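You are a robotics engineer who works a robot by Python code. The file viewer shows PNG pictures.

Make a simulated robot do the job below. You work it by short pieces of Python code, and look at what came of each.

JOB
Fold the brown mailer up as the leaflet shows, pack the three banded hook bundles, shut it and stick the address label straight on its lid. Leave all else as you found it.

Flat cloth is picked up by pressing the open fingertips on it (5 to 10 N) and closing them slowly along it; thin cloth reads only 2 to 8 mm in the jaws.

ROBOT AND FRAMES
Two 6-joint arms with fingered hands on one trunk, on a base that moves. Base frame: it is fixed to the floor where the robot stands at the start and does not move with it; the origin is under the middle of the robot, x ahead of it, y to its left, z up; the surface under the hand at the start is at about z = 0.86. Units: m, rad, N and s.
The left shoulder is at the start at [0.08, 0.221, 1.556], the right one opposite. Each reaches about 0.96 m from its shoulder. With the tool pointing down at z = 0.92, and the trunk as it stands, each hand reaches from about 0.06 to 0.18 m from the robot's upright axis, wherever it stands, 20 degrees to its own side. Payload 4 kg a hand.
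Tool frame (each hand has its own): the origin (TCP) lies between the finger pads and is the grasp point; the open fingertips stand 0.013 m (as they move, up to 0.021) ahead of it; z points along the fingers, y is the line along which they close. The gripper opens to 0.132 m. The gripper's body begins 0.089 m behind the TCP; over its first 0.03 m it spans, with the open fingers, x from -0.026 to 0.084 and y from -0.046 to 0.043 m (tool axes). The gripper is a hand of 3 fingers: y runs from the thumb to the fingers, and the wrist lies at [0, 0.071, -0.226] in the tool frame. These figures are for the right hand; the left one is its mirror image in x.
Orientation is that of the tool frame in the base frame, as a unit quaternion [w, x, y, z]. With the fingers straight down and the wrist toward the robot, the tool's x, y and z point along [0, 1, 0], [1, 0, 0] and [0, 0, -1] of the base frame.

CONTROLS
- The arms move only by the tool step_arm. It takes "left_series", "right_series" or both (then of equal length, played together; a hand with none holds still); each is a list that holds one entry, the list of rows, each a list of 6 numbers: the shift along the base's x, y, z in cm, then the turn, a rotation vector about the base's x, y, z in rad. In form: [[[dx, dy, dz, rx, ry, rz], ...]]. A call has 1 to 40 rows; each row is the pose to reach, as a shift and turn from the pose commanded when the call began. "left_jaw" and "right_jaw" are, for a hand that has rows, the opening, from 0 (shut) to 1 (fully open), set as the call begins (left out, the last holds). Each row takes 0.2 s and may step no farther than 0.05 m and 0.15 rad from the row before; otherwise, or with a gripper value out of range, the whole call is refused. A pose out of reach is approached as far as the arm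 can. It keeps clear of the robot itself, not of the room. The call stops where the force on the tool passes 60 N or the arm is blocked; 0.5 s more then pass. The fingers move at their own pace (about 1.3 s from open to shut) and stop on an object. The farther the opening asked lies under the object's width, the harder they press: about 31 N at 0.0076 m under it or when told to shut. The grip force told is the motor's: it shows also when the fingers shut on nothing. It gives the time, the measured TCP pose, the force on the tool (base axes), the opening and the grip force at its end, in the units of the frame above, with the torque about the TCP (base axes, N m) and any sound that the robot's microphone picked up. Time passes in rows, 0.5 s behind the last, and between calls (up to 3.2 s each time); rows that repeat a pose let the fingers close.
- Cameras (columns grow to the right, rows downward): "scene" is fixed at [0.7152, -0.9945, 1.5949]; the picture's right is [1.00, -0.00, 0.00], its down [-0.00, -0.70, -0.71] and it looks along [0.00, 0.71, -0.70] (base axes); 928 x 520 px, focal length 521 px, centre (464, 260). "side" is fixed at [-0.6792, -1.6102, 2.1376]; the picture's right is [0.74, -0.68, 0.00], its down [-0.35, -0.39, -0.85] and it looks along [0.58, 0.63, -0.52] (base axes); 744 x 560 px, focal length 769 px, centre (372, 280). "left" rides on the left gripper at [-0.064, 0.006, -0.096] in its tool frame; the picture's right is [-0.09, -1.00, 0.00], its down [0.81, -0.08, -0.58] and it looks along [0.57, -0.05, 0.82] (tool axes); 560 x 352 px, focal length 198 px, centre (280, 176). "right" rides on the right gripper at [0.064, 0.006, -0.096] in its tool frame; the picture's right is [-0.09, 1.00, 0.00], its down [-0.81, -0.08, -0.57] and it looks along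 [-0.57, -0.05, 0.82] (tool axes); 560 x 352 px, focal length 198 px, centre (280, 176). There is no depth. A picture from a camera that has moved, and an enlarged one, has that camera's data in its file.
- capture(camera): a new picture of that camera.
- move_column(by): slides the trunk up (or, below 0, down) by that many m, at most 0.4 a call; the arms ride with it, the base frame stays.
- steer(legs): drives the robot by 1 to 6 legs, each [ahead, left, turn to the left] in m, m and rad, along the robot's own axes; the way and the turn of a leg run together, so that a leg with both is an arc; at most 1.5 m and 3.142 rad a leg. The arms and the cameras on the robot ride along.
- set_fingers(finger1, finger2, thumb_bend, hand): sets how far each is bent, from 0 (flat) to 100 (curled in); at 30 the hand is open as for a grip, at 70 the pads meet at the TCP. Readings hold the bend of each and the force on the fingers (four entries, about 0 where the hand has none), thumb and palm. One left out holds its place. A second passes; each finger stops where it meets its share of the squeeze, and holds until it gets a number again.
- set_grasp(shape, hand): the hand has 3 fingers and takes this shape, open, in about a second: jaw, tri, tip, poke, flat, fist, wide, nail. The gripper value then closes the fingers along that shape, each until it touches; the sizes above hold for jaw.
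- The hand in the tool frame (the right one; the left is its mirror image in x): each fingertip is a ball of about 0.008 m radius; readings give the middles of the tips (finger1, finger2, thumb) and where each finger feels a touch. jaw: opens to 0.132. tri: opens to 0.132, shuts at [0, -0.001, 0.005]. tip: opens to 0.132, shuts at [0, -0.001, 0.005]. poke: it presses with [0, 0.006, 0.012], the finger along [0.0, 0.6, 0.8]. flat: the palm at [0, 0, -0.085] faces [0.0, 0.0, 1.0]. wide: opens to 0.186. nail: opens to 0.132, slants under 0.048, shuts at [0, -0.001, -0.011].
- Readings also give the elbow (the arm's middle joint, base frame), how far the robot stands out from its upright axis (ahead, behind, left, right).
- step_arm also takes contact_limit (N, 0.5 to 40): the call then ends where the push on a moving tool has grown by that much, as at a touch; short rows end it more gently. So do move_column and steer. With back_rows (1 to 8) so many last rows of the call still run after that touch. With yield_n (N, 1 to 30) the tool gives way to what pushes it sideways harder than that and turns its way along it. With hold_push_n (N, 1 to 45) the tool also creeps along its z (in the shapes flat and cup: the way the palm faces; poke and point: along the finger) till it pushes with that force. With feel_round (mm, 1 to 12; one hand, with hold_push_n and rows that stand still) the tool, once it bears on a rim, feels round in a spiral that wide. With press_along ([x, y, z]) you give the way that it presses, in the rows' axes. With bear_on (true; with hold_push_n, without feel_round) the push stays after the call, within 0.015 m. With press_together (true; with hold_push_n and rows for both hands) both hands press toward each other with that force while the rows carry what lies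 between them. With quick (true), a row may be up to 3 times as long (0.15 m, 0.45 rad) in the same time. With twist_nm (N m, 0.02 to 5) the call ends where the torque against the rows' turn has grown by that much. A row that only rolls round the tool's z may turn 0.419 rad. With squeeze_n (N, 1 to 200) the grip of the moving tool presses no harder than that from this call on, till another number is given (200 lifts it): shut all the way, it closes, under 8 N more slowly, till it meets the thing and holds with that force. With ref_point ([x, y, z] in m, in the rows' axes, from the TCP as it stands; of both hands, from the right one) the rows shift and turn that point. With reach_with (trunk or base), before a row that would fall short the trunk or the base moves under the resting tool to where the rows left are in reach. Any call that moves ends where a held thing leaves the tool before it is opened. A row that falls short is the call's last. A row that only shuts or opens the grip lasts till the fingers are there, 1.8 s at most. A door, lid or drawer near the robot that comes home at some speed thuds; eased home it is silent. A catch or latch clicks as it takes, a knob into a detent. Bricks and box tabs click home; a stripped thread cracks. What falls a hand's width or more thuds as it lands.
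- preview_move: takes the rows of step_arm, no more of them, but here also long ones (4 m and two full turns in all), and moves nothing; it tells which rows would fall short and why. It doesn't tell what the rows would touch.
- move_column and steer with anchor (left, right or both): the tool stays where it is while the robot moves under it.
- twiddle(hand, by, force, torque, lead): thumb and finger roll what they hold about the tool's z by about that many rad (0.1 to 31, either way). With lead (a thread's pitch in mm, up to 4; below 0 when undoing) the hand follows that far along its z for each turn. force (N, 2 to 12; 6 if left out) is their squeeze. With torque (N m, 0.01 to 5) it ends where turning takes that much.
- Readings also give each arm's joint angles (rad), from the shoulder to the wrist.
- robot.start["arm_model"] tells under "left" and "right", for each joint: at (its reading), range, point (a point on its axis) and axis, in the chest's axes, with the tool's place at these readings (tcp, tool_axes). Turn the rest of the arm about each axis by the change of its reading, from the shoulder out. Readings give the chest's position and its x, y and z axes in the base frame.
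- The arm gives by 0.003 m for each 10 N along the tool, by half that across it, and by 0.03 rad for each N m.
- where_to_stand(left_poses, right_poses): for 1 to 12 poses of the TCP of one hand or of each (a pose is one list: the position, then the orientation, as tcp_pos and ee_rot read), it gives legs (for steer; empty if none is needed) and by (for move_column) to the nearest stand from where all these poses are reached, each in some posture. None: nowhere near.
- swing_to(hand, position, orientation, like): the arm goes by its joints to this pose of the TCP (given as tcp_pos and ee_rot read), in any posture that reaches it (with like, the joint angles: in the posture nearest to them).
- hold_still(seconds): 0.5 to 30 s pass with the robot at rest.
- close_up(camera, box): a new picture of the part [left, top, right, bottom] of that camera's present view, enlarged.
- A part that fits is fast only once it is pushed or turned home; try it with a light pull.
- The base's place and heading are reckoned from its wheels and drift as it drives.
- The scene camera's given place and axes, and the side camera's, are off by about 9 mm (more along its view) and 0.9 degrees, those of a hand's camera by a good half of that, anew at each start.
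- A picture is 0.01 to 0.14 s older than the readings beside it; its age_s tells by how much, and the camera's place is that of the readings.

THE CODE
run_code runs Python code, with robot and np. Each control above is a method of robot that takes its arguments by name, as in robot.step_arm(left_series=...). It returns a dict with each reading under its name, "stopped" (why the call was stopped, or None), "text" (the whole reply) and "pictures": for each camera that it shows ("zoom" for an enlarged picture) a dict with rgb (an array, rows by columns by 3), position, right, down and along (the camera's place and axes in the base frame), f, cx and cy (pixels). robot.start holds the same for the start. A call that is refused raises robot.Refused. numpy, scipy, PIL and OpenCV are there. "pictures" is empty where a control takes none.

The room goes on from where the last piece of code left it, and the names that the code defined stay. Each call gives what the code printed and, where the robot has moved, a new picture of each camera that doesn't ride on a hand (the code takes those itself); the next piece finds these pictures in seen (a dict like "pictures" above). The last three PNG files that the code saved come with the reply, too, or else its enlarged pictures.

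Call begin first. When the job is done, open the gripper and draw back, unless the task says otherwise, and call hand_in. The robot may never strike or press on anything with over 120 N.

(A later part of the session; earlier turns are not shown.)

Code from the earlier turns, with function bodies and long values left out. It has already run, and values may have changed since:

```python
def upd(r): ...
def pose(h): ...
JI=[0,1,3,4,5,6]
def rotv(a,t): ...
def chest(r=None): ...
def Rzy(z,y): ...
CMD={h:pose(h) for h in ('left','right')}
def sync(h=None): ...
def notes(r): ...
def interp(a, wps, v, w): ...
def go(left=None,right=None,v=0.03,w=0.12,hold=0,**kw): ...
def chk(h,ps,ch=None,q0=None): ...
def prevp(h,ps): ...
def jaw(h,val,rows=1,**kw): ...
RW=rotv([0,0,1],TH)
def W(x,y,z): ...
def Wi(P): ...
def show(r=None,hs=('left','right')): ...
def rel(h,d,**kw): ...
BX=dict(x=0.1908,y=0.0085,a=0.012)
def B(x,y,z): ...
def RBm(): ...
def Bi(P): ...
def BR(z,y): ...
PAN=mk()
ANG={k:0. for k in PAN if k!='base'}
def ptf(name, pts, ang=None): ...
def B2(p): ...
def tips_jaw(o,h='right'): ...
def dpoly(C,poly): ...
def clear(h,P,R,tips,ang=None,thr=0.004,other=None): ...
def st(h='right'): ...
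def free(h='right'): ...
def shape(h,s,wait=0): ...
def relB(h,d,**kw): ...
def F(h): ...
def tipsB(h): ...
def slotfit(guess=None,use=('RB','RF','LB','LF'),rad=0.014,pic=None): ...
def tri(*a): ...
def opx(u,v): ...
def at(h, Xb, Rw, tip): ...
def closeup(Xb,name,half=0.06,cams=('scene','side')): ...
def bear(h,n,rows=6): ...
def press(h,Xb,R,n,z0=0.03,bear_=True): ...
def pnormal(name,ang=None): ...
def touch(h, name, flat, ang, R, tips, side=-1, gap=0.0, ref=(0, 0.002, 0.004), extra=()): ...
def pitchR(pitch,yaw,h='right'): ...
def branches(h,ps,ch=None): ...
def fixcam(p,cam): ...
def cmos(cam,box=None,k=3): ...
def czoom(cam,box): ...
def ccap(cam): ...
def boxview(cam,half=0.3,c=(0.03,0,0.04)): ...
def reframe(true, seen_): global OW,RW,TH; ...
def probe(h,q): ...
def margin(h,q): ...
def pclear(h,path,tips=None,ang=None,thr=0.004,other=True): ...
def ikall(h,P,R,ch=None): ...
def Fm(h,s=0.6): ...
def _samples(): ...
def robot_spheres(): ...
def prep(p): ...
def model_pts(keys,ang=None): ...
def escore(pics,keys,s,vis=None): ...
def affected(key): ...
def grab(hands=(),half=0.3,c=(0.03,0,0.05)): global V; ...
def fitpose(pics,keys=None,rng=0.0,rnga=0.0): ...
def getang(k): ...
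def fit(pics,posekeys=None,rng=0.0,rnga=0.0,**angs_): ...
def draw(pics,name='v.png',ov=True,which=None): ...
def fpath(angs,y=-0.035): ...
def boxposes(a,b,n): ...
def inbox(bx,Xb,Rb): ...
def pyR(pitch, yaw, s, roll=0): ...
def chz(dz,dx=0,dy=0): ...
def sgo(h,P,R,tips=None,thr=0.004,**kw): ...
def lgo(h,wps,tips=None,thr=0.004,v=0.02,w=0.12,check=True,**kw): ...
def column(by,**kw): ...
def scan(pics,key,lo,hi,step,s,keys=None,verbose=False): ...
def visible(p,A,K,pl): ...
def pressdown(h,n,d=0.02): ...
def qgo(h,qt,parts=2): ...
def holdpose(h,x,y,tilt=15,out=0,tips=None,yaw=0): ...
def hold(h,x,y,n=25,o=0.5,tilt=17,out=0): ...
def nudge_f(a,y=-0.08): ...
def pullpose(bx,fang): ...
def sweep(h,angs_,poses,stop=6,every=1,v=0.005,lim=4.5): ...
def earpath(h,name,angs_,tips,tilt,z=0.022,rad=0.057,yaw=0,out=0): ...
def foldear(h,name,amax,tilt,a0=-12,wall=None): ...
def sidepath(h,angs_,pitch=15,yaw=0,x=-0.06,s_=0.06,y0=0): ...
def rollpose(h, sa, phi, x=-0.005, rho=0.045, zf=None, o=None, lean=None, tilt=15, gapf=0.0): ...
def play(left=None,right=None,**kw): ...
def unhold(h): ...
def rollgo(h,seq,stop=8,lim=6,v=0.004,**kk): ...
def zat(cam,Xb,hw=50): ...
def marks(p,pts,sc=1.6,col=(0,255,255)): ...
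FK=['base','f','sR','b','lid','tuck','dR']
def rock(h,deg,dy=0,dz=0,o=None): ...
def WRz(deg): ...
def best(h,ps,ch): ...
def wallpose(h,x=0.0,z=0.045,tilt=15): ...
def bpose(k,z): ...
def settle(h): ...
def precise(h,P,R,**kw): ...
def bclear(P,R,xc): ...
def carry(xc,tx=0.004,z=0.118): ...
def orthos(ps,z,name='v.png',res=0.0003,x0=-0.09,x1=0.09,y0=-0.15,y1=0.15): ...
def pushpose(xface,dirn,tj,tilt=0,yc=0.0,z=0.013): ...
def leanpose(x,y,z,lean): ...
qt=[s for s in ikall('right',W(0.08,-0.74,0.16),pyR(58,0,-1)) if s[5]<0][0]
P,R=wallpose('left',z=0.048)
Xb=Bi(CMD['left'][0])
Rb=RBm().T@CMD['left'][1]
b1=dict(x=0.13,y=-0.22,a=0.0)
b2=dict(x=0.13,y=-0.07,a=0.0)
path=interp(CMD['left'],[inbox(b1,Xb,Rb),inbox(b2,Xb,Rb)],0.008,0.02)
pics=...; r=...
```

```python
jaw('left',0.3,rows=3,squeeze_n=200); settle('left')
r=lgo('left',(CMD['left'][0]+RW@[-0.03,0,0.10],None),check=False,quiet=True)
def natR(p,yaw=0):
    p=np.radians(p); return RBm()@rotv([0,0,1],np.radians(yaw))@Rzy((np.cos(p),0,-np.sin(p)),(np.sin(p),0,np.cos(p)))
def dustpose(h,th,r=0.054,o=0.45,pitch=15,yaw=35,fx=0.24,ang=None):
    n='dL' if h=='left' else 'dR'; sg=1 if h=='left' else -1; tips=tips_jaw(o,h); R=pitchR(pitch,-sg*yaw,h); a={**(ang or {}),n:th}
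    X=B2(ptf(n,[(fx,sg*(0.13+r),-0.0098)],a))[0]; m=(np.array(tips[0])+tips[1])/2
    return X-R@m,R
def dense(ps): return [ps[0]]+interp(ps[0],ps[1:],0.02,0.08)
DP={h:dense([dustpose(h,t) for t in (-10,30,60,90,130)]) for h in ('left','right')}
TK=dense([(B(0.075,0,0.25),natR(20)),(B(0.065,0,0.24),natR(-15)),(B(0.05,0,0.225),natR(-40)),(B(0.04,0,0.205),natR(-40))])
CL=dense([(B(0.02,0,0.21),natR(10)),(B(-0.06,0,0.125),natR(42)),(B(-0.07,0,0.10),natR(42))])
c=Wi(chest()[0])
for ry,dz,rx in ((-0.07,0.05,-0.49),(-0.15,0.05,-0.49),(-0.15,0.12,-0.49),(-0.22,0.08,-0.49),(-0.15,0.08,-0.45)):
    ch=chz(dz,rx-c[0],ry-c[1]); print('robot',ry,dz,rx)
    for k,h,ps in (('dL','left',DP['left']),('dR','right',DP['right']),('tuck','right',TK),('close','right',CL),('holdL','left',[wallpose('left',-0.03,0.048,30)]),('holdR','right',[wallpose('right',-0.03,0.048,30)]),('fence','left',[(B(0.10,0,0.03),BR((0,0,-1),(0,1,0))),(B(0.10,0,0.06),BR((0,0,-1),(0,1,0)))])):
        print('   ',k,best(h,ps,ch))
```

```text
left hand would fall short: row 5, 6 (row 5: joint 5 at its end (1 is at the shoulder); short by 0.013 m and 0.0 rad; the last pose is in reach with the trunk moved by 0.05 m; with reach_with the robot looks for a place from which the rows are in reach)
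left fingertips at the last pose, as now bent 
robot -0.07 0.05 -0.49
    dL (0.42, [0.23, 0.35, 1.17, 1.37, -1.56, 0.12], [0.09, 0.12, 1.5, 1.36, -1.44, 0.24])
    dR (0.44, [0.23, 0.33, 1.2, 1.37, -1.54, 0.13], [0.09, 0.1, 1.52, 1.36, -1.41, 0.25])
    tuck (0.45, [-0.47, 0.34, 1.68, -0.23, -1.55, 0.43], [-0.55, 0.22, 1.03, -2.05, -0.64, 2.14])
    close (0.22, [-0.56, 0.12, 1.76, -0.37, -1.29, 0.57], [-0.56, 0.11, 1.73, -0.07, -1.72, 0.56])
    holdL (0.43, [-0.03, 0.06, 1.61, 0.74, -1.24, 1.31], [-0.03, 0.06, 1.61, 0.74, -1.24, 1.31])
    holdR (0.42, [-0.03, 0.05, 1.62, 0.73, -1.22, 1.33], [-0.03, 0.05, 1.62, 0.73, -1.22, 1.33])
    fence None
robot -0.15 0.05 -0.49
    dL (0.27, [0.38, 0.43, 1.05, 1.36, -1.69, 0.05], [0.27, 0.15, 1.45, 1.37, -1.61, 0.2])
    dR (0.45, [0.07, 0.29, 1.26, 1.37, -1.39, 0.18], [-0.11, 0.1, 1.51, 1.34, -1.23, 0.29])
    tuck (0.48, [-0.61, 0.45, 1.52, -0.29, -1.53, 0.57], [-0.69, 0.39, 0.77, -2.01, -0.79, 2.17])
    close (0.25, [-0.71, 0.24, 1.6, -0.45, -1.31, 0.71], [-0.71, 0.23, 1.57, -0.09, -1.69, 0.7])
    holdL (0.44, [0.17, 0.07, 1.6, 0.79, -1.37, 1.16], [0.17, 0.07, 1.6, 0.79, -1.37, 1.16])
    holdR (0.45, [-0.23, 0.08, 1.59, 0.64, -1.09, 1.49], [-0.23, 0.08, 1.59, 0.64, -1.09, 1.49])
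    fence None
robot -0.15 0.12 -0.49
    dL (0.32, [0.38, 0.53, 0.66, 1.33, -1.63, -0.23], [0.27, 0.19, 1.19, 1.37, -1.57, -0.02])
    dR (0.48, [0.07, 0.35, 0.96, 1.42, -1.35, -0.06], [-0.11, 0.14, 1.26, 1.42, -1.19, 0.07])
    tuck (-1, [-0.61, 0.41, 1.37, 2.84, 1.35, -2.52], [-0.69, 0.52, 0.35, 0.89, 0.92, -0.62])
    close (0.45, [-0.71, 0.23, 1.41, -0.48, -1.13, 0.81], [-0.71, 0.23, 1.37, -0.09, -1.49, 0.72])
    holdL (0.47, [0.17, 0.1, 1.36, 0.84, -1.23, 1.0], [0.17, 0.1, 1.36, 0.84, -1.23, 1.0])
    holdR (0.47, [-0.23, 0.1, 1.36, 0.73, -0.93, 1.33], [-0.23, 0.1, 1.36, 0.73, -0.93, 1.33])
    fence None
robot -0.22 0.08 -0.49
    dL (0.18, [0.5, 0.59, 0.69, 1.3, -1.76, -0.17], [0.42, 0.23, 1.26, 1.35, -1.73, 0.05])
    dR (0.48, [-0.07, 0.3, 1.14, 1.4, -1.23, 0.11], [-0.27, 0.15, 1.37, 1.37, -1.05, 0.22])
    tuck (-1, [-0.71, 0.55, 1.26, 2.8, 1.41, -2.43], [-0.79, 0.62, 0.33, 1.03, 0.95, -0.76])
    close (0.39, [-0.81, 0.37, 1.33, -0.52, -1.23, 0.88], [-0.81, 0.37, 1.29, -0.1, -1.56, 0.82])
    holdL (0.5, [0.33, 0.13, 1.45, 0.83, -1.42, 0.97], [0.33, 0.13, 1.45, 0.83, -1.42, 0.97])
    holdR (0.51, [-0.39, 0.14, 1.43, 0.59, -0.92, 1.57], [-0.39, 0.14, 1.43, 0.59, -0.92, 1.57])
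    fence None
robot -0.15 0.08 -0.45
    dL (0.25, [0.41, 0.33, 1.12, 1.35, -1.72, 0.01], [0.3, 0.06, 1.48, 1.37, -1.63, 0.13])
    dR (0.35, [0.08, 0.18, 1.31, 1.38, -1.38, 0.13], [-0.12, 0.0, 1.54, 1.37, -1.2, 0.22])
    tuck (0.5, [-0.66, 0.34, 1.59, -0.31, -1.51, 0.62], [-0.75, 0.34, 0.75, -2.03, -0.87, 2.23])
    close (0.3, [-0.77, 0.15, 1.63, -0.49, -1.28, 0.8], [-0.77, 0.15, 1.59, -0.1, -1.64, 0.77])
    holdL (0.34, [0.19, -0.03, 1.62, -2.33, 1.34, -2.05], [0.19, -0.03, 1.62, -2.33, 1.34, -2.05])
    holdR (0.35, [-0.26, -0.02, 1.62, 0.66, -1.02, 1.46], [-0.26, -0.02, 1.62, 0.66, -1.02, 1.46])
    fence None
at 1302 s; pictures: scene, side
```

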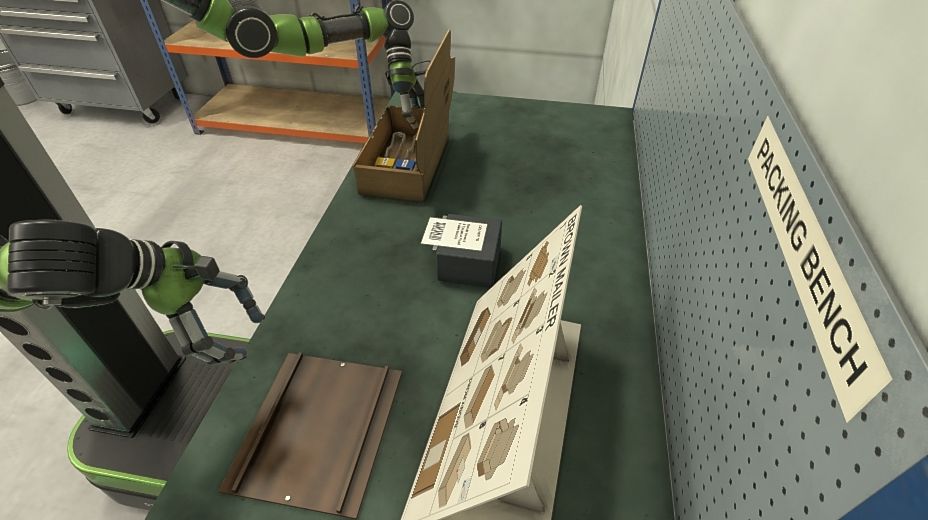

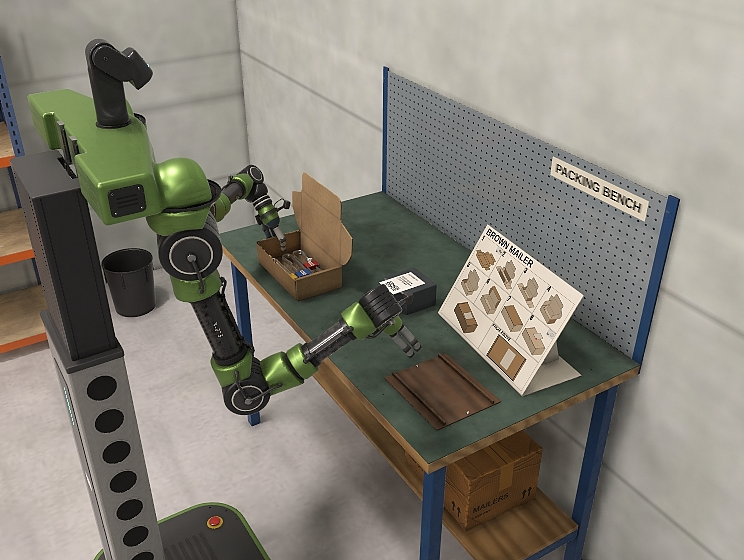

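```python
column(0.05)
r=lgo('left',(B(-0.06,0.16,0.16),pitchR(55,0,'left')),thr=0.001,quiet=True)
c=Wi(chest()[0]); print(c)
for ry,dz,rx in ((-0.09,0.0,-0.43),(-0.09,-0.04,-0.43),(-0.09,0.03,-0.41),(-0.09,-0.03,-0.46)):
    ch=chz(dz,rx-c[0],ry-c[1]); print('robot',ry,dz,rx)
    for k,h,ps in (('dL','left',DP['left']),('dR','right',DP['right']),('tuck','right',TK),('close','right',CL),('holdL','left',[wallpose('left',-0.03,0.048,30)]),('holdR','right',[wallpose('right',-0.03,0.048,30)]),('fence','left',[(B(0.10,0,0.035),BR((0,0,-1),(0,1,0))),(B(0.10,0,0.10),BR((0,0,-1),(0,1,0)))]),('fence2','left',[(B(0.10,0.03,0.035),BR((0,-0.4,-1),(0,1,0))),(B(0.10,0.05,0.10),BR((0,-0.4,-1),(0,1,0)))])):
        print('   ',k,best(h,ps,ch))
```

```text
chest z 1.4774
[-0.4881 -0.4798  0.617 ]
robot -0.09 0.0 -0.43
    dL (0.33, [0.31, 0.19, 1.4, 1.37, -1.64, 0.17], [0.16, -0.04, 1.68, 1.36, -1.51, 0.26])
    dR (0.3, [0.22, 0.14, 1.46, 1.37, -1.54, 0.21], [0.04, -0.07, 1.7, 1.35, -1.38, 0.28])
    tuck (0.38, [-0.58, 0.24, 1.83, -0.28, -1.62, 0.51], [-0.67, 0.1, 1.19, -1.91, -0.73, 2.01])
    close (0.19, [-0.69, 0.02, 1.88, -0.44, -1.35, 0.67], [-0.69, 0.01, 1.85, -0.09, -1.75, 0.68])
    holdL (0.27, [0.02, -0.1, 1.79, 0.75, -1.29, 1.28], [0.02, -0.1, 1.79, 0.75, -1.29, 1.28])
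    holdR (0.26, [-0.1, -0.11, 1.8, 0.7, -1.19, 1.39], [-0.1, -0.11, 1.8, 0.7, -1.19, 1.39])
    fence (0.52, [-0.22, 0.69, 0.71, 0.71, -1.31, 1.63], [-0.22, 0.65, 0.99, 0.68, -1.49, 1.77])
    fence2 (0.45, [-0.04, 0.71, 0.56, 1.1, -1.4, 1.31], [-0.01, 0.61, 0.93, 1.08, -1.56, 1.54])
robot -0.09 -0.04 -0.43
    dL (0.31, [0.31, 0.19, 1.52, 1.38, -1.67, 0.29], [0.16, -0.04, 1.79, 1.36, -1.53, 0.37])
    dR (0.3, [0.22, 0.14, 1.58, 1.37, -1.57, 0.32], [0.04, -0.06, 1.82, 1.33, -1.41, 0.4])
    tuck (0.28, [-0.58, 0.28, 1.9, -0.28, -1.73, 0.48], [-0.67, 0.06, 1.36, -1.76, -0.7, 1.82])
    close (0.07, [-0.69, 0.05, 1.97, -0.43, -1.46, 0.62], [-0.69, 0.04, 1.94, -0.09, -1.87, 0.67])
    holdL (0.28, [0.02, -0.09, 1.9, 0.73, -1.37, 1.36], [0.02, -0.09, 1.9, 0.73, -1.37, 1.36])
    holdR (0.27, [-0.1, -0.1, 1.91, 0.67, -1.28, 1.47], [-0.1, -0.1, 1.91, 0.67, -1.28, 1.47])
    fence (0.43, [-0.22, 0.66, 0.9, 0.69, -1.42, 1.72], [-0.22, 0.65, 1.1, 0.68, -1.58, 1.85])
    fence2 (0.39, [-0.04, 0.63, 0.82, 1.08, -1.49, 1.48], [-0.01, 0.6, 1.06, 1.08, -1.62, 1.65])
robot -0.09 0.03 -0.41
    dL (0.28, [0.32, 0.15, 1.36, 1.36, -1.64, 0.1], [0.17, -0.09, 1.64, 1.37, -1.5, 0.17])
    dR (0.25, [0.23, 0.1, 1.42, 1.37, -1.54, 0.13], [0.05, -0.11, 1.66, 1.37, -1.36, 0.2])
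    tuck (0.37, [-0.6, 0.17, 1.84, -0.29, -1.56, 0.55], [-0.7, 0.09, 1.09, -1.98, -0.79, 2.13])
    close (0.27, [-0.72, -0.03, 1.85, -0.46, -1.29, 0.74], [-0.72, -0.04, 1.81, -0.09, -1.67, 0.72])
    holdL (0.22, [0.03, -0.15, 1.75, -2.37, 1.23, -1.93], [0.03, -0.15, 1.75, -2.37, 1.23, -1.93])
    holdR (0.21, [-0.11, -0.16, 1.76, 0.72, -1.12, 1.33], [-0.11, -0.16, 1.76, 0.72, -1.12, 1.33])
    fence (0.56, [-0.23, 0.64, 0.72, 0.72, -1.27, 1.6], [-0.23, 0.58, 1.01, 0.68, -1.45, 1.76])
    fence2 (0.47, [-0.04, 0.66, 0.54, 1.11, -1.38, 1.26], [-0.01, 0.55, 0.94, 1.08, -1.54, 1.5])
robot -0.09 -0.03 -0.46
    dL (0.34, [0.29, 0.27, 1.38, 1.37, -1.64, 0.24], [0.15, 0.04, 1.68, 1.36, -1.51, 0.33])
    dR (0.38, [0.21, 0.22, 1.44, 1.37, -1.54, 0.27], [0.04, 0.01, 1.71, 1.34, -1.39, 0.36])
    tuck (0.34, [-0.54, 0.33, 1.79, -0.26, -1.67, 0.46], [-0.63, 0.13, 1.23, -1.84, -0.66, 1.91])
    close (0.12, [-0.64, 0.1, 1.87, -0.4, -1.4, 0.6], [-0.64, 0.09, 1.84, -0.08, -1.82, 0.63])
    holdL (0.35, [0.02, -0.02, 1.79, 0.73, -1.35, 1.34], [0.02, -0.02, 1.79, 0.73, -1.35, 1.34])
    holdR (0.34, [-0.09, -0.03, 1.8, 0.68, -1.26, 1.44], [-0.09, -0.03, 1.8, 0.68, -1.26, 1.44])
    fence (0.52, [-0.21, 0.82, 0.57, 0.71, -1.3, 1.61], [-0.21, 0.76, 0.87, 0.68, -1.49, 1.77])
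    fence2 (0.32, [-0.04, 0.86, 0.36, 1.11, -1.38, 1.27], [-0.0, 0.72, 0.82, 1.08, -1.56, 1.54])
at 1305 s; pictures: scene, side
```

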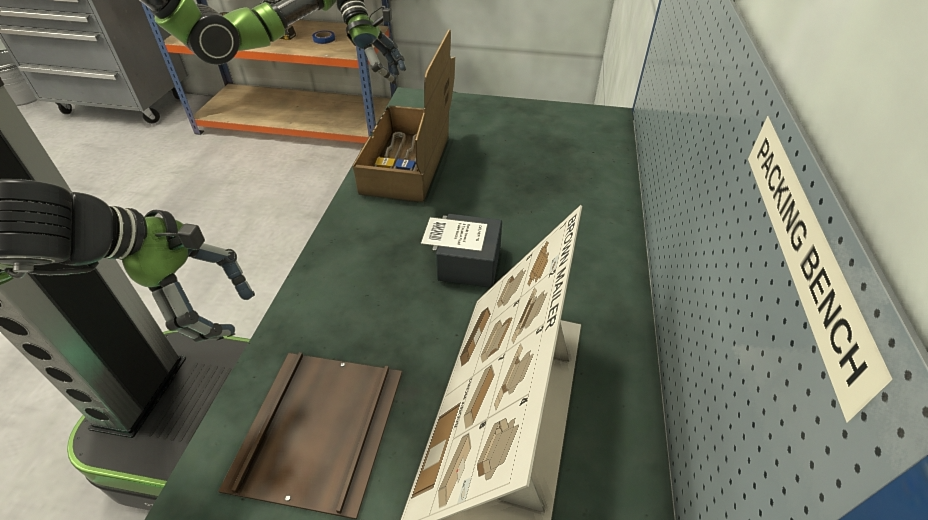

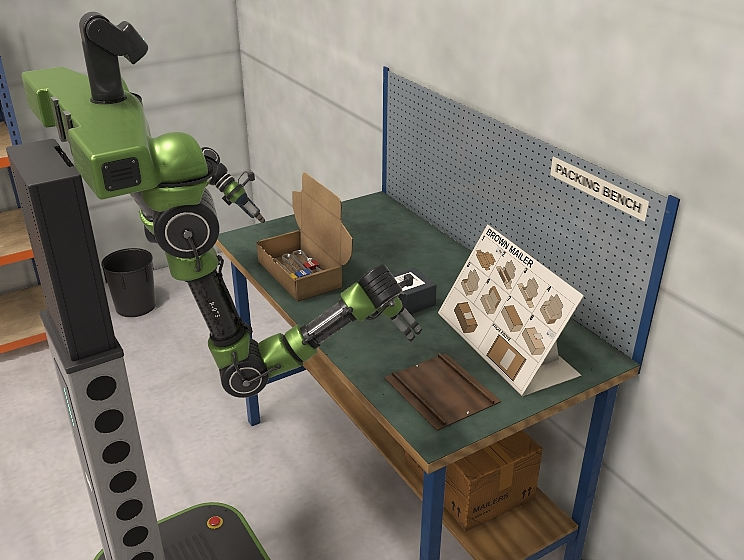

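```python
pics=grab((),half=0.25,c=(0,0.0,0.1)); fit(pics,FK); TRUE=dict(BX)
r=upd(robot.steer(legs=[[0.056,0.39,0.0]])); notes(r); sync(); print(Wi(chest()[0]))
r=lgo('left',(B(-0.05,0.13,0.16),pitchR(58,0,'left')),quiet=True,thr=0.015)
r=lgo('right',(B(-0.05,-0.13,0.16),pitchR(58,0,'right')),quiet=True,thr=0.015)
upd(robot.hold_still(seconds=0.6)); sync()
pics=grab(('left','right'),half=0.25,c=(0,0.0,0.1))
fit(pics[2:3],FK+['sL'],rng=0.016,rnga=0.04); SL=dict(BX); BX.update(TRUE)
fit(pics[3:4],FK+['sL'],rng=0.016,rnga=0.04); SR=dict(BX)
fit(pics[2:4],FK+['sL']); SEEN=dict(BX); draw(pics,'v.png',which=[2,3]); BX.update(TRUE)
```

```text
{'x': 0.1294, 'y': -0.0713, 'a': -0.0107} {'f': 85.0, 'b': 86.0, 'lid': 1.0, 'eFL': 90, 'eBL': 90, 'sL': 89, 'qL': 90, 'rL': 90, 'eFR': 90, 'eBR': 90, 'sR': 89, 'qR': 90, 'rR': 90}
[-0.4356 -0.0891  0.6163]
{'x': 0.1286, 'y': -0.0732, 'a': -0.0151} {'f': 85.0, 'b': 86.0, 'lid': 1.0, 'eFL': 90, 'eBL': 90, 'sL': 89, 'qL': 90, 'rL': 90, 'eFR': 90, 'eBR': 90, 'sR': 89, 'qR': 90, 'rR': 90}
{'x': 0.1286, 'y': -0.0866, 'a': -0.0118} {'f': 85.0, 'b': 86.0, 'lid': 1.0, 'eFL': 90, 'eBL': 90, 'sL': 89, 'qL': 90, 'rL': 90, 'eFR': 90, 'eBR': 90, 'sR': 89, 'qR': 90, 'rR': 90}
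{'x': 0.1286, 'y': -0.0806, 'a': -0.0146} {'f': 85.0, 'b': 86.0, 'lid': 1.0, 'eFL': 90, 'eBL': 90, 'sL': 89, 'qL': 90, 'rL': 90, 'eFR': 90, 'eBR': 90, 'sR': 89, 'qR': 90, 'rR': 90}
at 1316 s; pictures: scene, side, v.png
```

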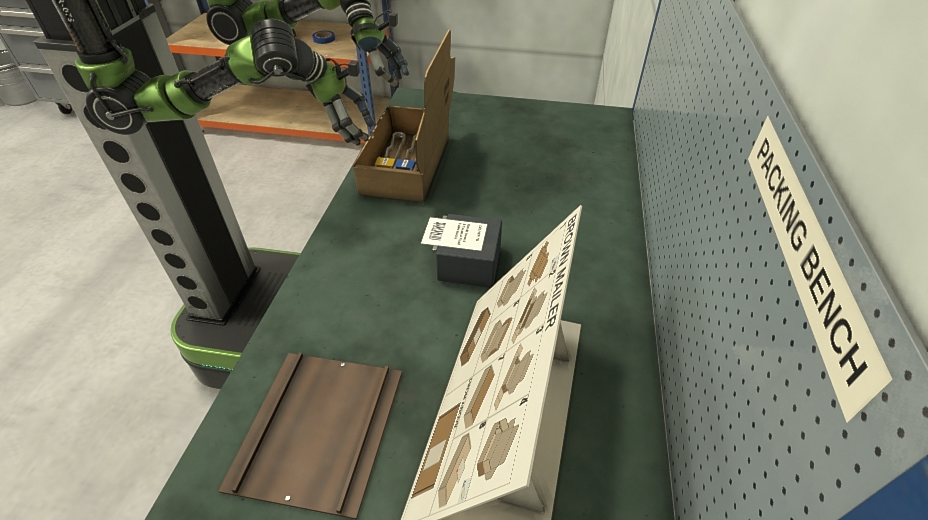

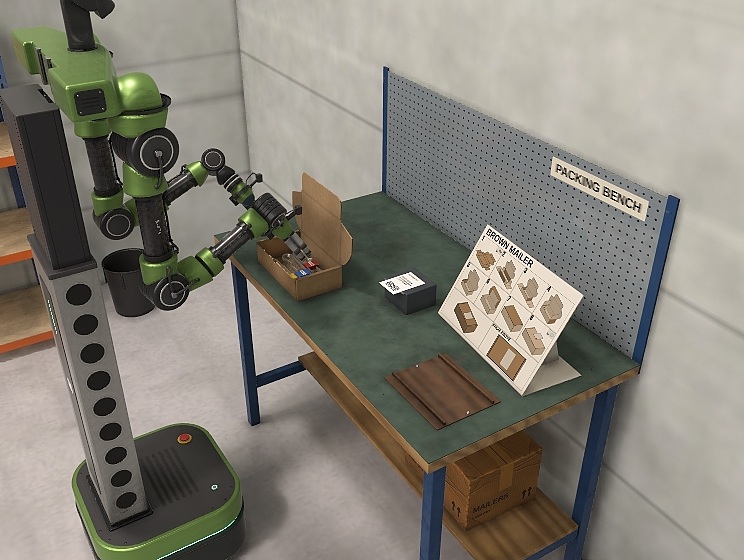

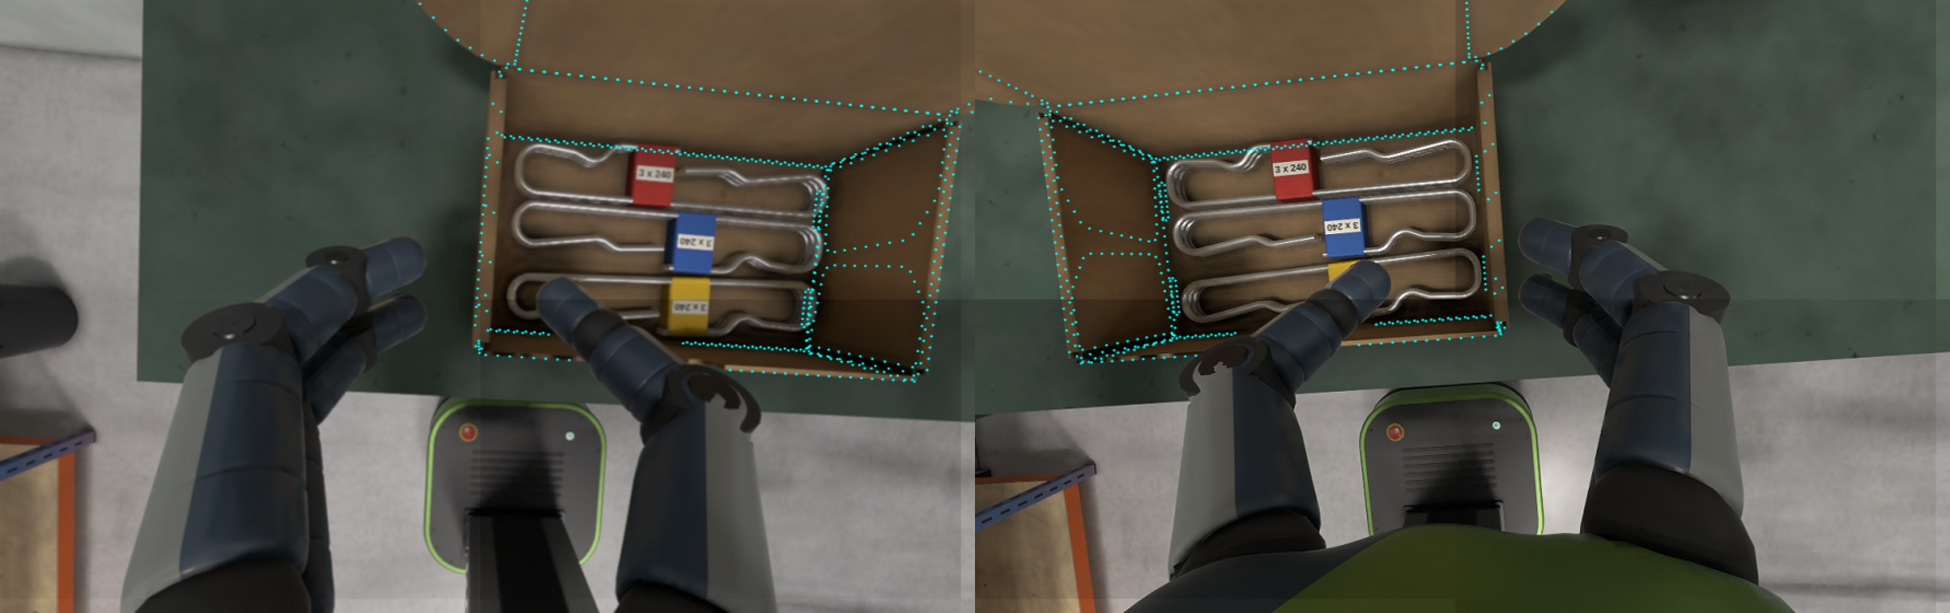

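```python
import inspect
print(TRUE,SEEN,BX,ANG)
reframe(TRUE,SEEN)
pics=grab(('left','right'),half=0.3,c=(0.03,0,0.08))
draw(pics,'v.png',True); draw(pics,'v0.png',False)
print(Bi(pose('left')[0]),Bi(pose('right')[0]))
for k,v in PAN.items(): print(k,np.round(v[0],4).tolist(),v[1])
```

```text
{'x': 0.12936901441222193, 'y': -0.07131147340613075, 'a': -0.010657462811392232} {'x': 0.12859116316576805, 'y': -0.08058651743525104, 'a': -0.01462207520310456} {'x': 0.12936901441222193, 'y': -0.07131147340613075, 'a': -0.010657462811392232} {'f': 85.0, 'b': 86.0, 'lid': 1.0, 'tuck': 0.0, 'eFL': 90, 'eBL': 90, 'sL': 89, 'qL': 90, 'rL': 90, 'dL': 0.0, 'eFR': 90, 'eBR': 90, 'sR': 89, 'qR': 90, 'rR': 90, 'dR': 0.0}
frame [0.4687 0.1915 0.86  ] -0.1864646123917123
[-0.0482  0.1413  0.1561] [-0.0493 -0.119   0.1595]
base [[-0.0762, -0.14], [0.0762, -0.14], [0.0762, 0.14], [-0.0762, 0.14]] []
f [[-0.0762, -0.1378], [-0.0762, 0.1378], [-0.1515, 0.1378], [-0.1515, -0.1378]] [('f', (-0.0762, 0), (0, 1, 0))]
b [[0.0762, -0.1378], [0.0762, 0.1378], [0.1515, 0.1378], [0.1515, -0.1378]] [('b', (0.0762, 0), (0, -1, 0))]
lid [[0.1515, -0.13], [0.1515, 0.13], [0.301, 0.13], [0.301, -0.13]] [('b', (0.0762, 0), (0, -1, 0)), ('lid', (0.1515, 0), (0, -1, 0))]
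tuck [[0.301, -0.125], [0.301, 0.125], [0.346, 0.125], [0.362, 0.118], [0.369, 0.102], [0.369, -0.102], [0.362, -0.118], [0.346, -0.125]] [('b', (0.0762, 0), (0, -1, 0)), ('lid', (0.1515, 0), (0, -1, 0)), ('tuck', (0.301, 0), (0, -1, 0))]
eFL [[-0.0795, 0.1378], [-0.0795, 0.2055], [-0.0835, 0.2098], [-0.133, 0.2098], [-0.146, 0.185], [-0.149, 0.1378]] [('f', (-0.0762, 0), (0, 1, 0)), ('eFL', (0, 0.1378), (1, 0, 0))]
eBL [[0.0795, 0.1378], [0.0795, 0.2055], [0.0835, 0.2098], [0.133, 0.2098], [0.146, 0.185], [0.149, 0.1378]] [('b', (0.0762, 0), (0, -1, 0)), ('eBL', (0, 0.1378), (1, 0, 0))]
sL [[-0.0775, 0.14], [0.0775, 0.14], [0.0775, 0.216], [-0.0775, 0.216]] [('sL', (0, 0.14), (1, 0, 0))]
qL [[-0.0735, 0.216], [0.0735, 0.216], [0.0735, 0.2228], [-0.0735, 0.2228]] [('sL', (0, 0.14), (1, 0, 0)), ('qL', (0, 0.216), (1, 0, 0))]
rL [[-0.0735, 0.2228], [0.0735, 0.2228], [0.0705, 0.295], [-0.0705, 0.295]] [('sL', (0, 0.14), (1, 0, 0)), ('qL', (0, 0.216), (1, 0, 0)), ('rL', (0, 0.2228), (1, 0, 0))]
dL [[0.154, 0.13], [0.157, 0.145], [0.17, 0.164], [0.19, 0.18], [0.217, 0.195], [0.2705, 0.195], [0.294, 0.13]] [('b', (0.0762, 0), (0, -1, 0)), ('lid', (0.1515, 0), (0, -1, 0)), ('dL', (0, 0.13), (1, 0, 0))]
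eFR [[-0.0795, -0.1378], [-0.0795, -0.2055], [-0.0835, -0.2098], [-0.133, -0.2098], [-0.146, -0.185], [-0.149, -0.1378]] [('f', (-0.0762, 0), (0, 1, 0)), ('eFR', (0, -0.1378), (-1, 0, 0))]
eBR [[0.0795, -0.1378], [0.0795, -0.2055], [0.0835, -0.2098], [0.133, -0.2098], [0.146, -0.185], [0.149, -0.1378]] [('b', (0.0762, 0), (0, -1, 0)), ('eBR', (0, -0.1378), (-1, 0, 0))]
sR [[-0.0775, -0.14], [0.0775, -0.14], [0.0775, -0.216], [-0.0775, -0.216]] [('sR', (0, -0.14), (-1, 0, 0))]
qR [[-0.0735, -0.216], [0.0735, -0.216], [0.0735, -0.2228], [-0.0735, -0.2228]] [('sR', (0, -0.14), (-1, 0, 0)), ('qR', (0, -0.216), (-1, 0, 0))]
rR [[-0.0735, -0.2228], [0.0735, -0.2228], [0.0705, -0.295], [-0.0705, -0.295]] [('sR', (0, -0.14), (-1, 0, 0)), ('qR', (0, -0.216), (-1, 0, 0)), ('rR', (0, -0.2228), (-1, 0, 0))]
dR [[0.154, -0.13], [0.157, -0.145], [0.17, -0.164], [0.19, -0.18], [0.217, -0.195], [0.2705, -0.195], [0.294, -0.13]] [('b', (0.0762, 0), (0, -1, 0)), ('lid', (0.1515, 0), (0, -1, 0)), ('dR', (0, -0.13), (-1, 0, 0))]
at 1316 s; pictures: v.png, v0.png
```

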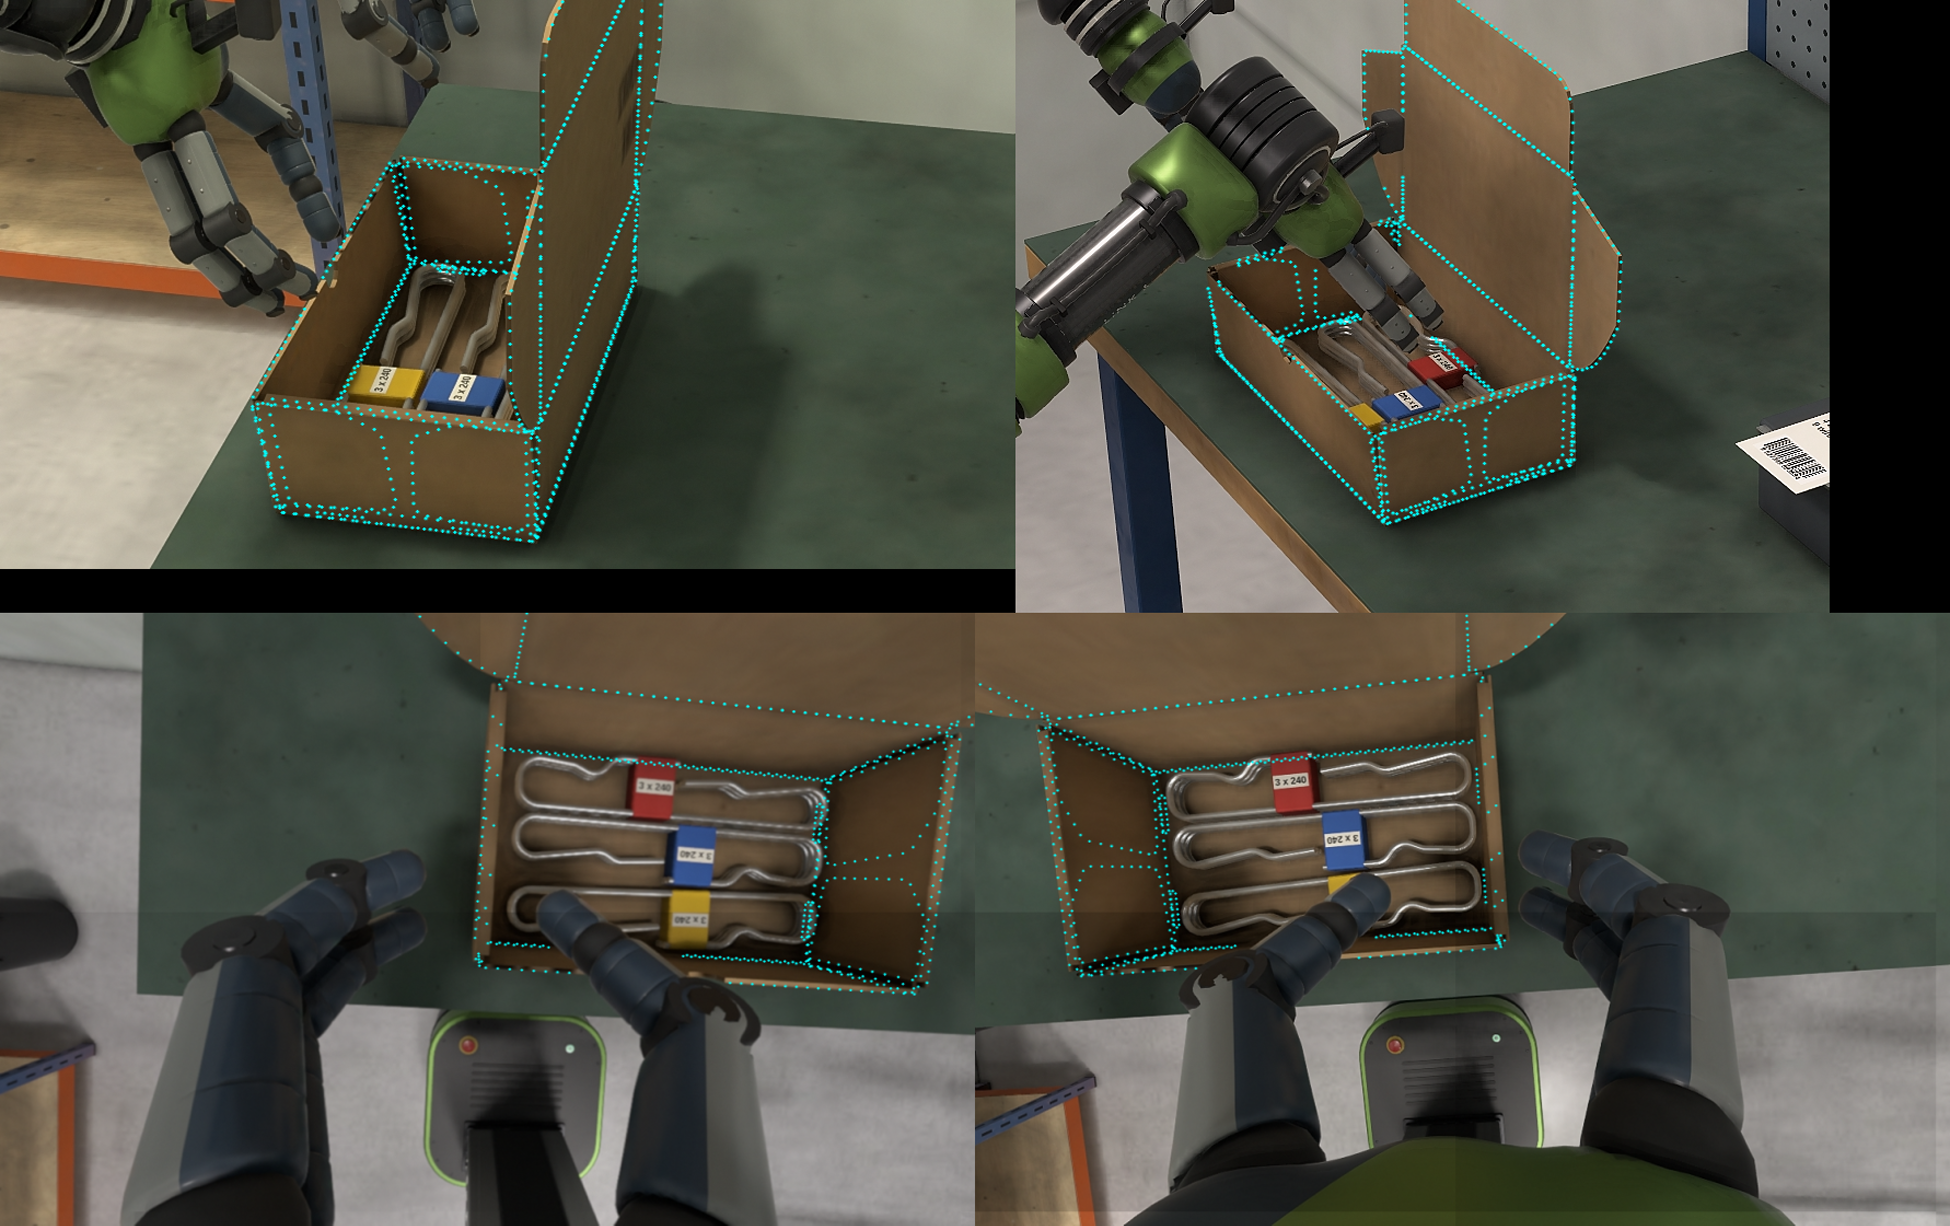

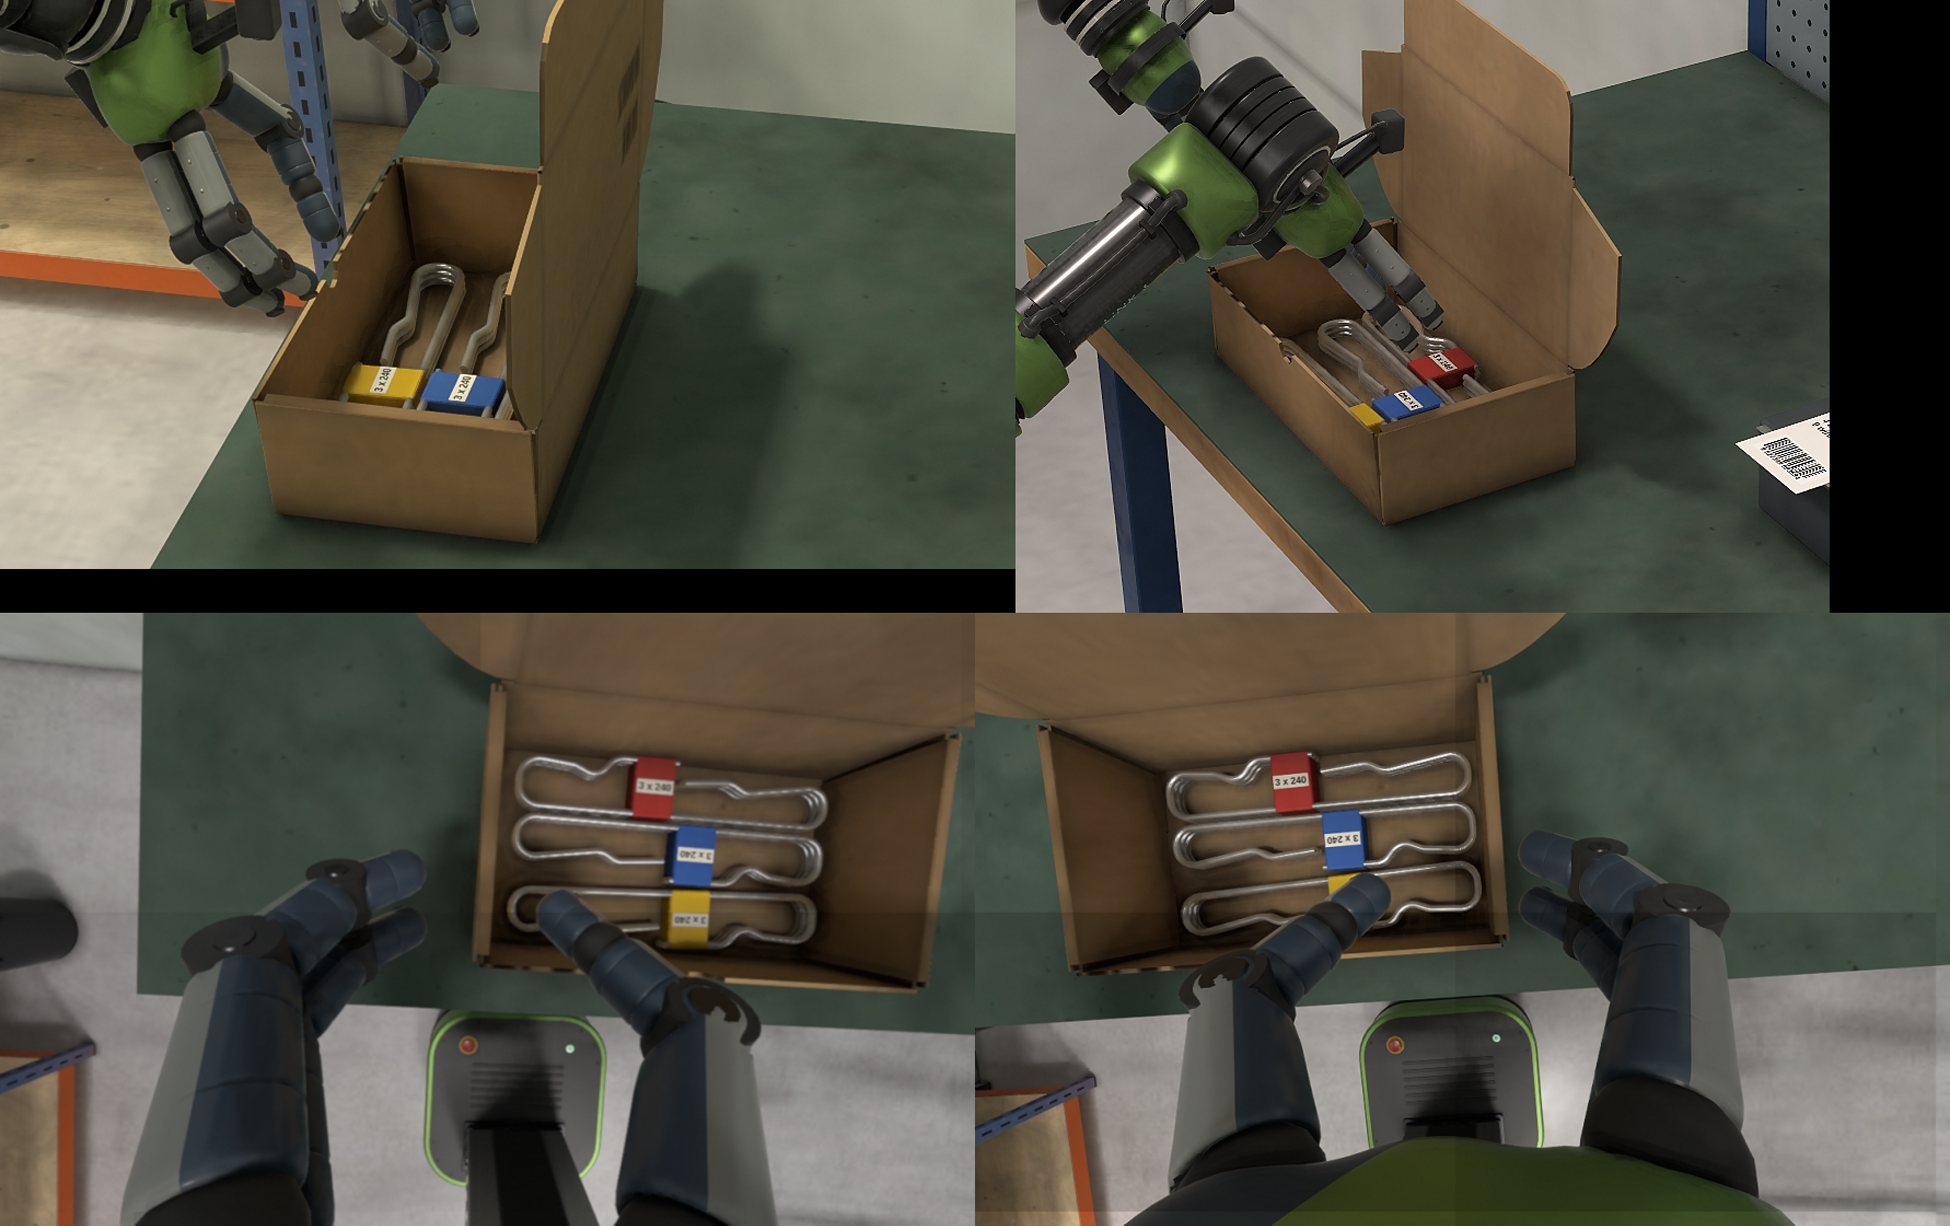

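```python
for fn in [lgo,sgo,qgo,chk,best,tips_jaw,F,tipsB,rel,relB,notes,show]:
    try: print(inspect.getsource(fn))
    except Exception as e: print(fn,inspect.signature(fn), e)
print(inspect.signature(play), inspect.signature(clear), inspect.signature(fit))
P,R=wallpose('left',-0.03,0.048,30)
print(Bi(P),R.T@CMD['left'][1], tipsB('left'))
```

```text
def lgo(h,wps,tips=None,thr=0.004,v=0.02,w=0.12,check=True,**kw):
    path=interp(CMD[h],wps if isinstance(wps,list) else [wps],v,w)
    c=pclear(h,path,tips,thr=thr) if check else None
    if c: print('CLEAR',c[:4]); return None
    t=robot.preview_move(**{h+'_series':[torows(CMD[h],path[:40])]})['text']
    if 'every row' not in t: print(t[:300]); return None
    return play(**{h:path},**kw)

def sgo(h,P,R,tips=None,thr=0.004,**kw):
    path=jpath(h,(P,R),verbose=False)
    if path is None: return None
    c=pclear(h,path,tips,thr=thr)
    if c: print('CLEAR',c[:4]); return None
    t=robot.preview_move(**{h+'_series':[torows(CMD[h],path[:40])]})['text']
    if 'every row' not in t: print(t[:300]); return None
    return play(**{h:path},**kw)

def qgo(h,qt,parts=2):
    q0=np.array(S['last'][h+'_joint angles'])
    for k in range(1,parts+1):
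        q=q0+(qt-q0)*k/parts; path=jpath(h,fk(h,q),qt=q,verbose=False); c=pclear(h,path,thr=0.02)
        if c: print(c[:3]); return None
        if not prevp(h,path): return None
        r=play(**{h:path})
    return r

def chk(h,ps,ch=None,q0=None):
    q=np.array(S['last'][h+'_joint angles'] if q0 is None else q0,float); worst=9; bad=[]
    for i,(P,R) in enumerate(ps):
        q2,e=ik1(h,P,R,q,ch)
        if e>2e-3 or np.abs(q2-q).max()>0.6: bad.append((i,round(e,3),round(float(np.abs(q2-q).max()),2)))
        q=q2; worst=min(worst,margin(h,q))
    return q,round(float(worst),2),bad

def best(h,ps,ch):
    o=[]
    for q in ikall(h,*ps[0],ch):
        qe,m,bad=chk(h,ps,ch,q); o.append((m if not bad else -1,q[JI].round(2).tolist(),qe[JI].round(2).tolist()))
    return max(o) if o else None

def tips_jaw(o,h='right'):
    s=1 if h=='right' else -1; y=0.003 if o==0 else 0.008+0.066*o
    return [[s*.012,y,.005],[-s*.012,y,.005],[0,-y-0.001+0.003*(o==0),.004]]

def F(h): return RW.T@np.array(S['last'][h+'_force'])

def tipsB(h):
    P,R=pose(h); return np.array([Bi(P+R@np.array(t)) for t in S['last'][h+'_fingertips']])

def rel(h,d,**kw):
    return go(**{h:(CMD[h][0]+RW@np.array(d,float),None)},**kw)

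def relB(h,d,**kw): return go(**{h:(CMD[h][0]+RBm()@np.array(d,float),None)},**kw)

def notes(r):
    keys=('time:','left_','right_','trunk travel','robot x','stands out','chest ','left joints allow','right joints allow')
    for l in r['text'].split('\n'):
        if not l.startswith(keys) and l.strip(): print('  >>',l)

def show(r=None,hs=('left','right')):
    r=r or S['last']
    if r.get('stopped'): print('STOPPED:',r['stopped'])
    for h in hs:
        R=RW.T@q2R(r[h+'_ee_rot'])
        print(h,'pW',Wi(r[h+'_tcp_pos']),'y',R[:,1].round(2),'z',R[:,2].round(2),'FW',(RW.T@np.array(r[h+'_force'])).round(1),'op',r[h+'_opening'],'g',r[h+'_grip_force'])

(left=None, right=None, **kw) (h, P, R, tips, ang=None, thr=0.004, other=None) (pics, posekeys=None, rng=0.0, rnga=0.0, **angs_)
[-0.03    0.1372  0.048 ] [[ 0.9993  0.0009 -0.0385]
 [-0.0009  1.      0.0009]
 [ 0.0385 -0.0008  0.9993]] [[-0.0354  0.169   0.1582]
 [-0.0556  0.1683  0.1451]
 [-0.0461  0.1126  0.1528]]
at 1316 s; pictures: none, as the robot has not moved
```

```python
P,R=wallpose('left',-0.03,0.048,30)
path=interp(CMD['left'],[(P+RBm()@np.array([-0.015,0,0.06]),R),(P,R)],0.012,0.1)
print(pclear('left',path,thr=0.002))
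r=lgo('left',[(P+RBm()@np.array([-0.015,0,0.06]),R)],thr=0.002,quiet=True)
r=lgo('left',[(P,R)],thr=0.001,v=0.008,quiet=True,contact_limit=3)
settle('left'); print(Bi(pose('left')[0]),F('left'),tipsB('left'))
closeup((-0.03,0.137,0.06),'c.png',0.08,('scene','left'))
```

```text
[]
[-0.0288  0.1372  0.0489] [0.4413 0.8974 0.3   ] [[-0.016   0.1649  0.0504]
 [-0.0367  0.1641  0.0381]
 [-0.0268  0.1084  0.0456]]
at 1321 s; pictures: scene, side, c.png
```

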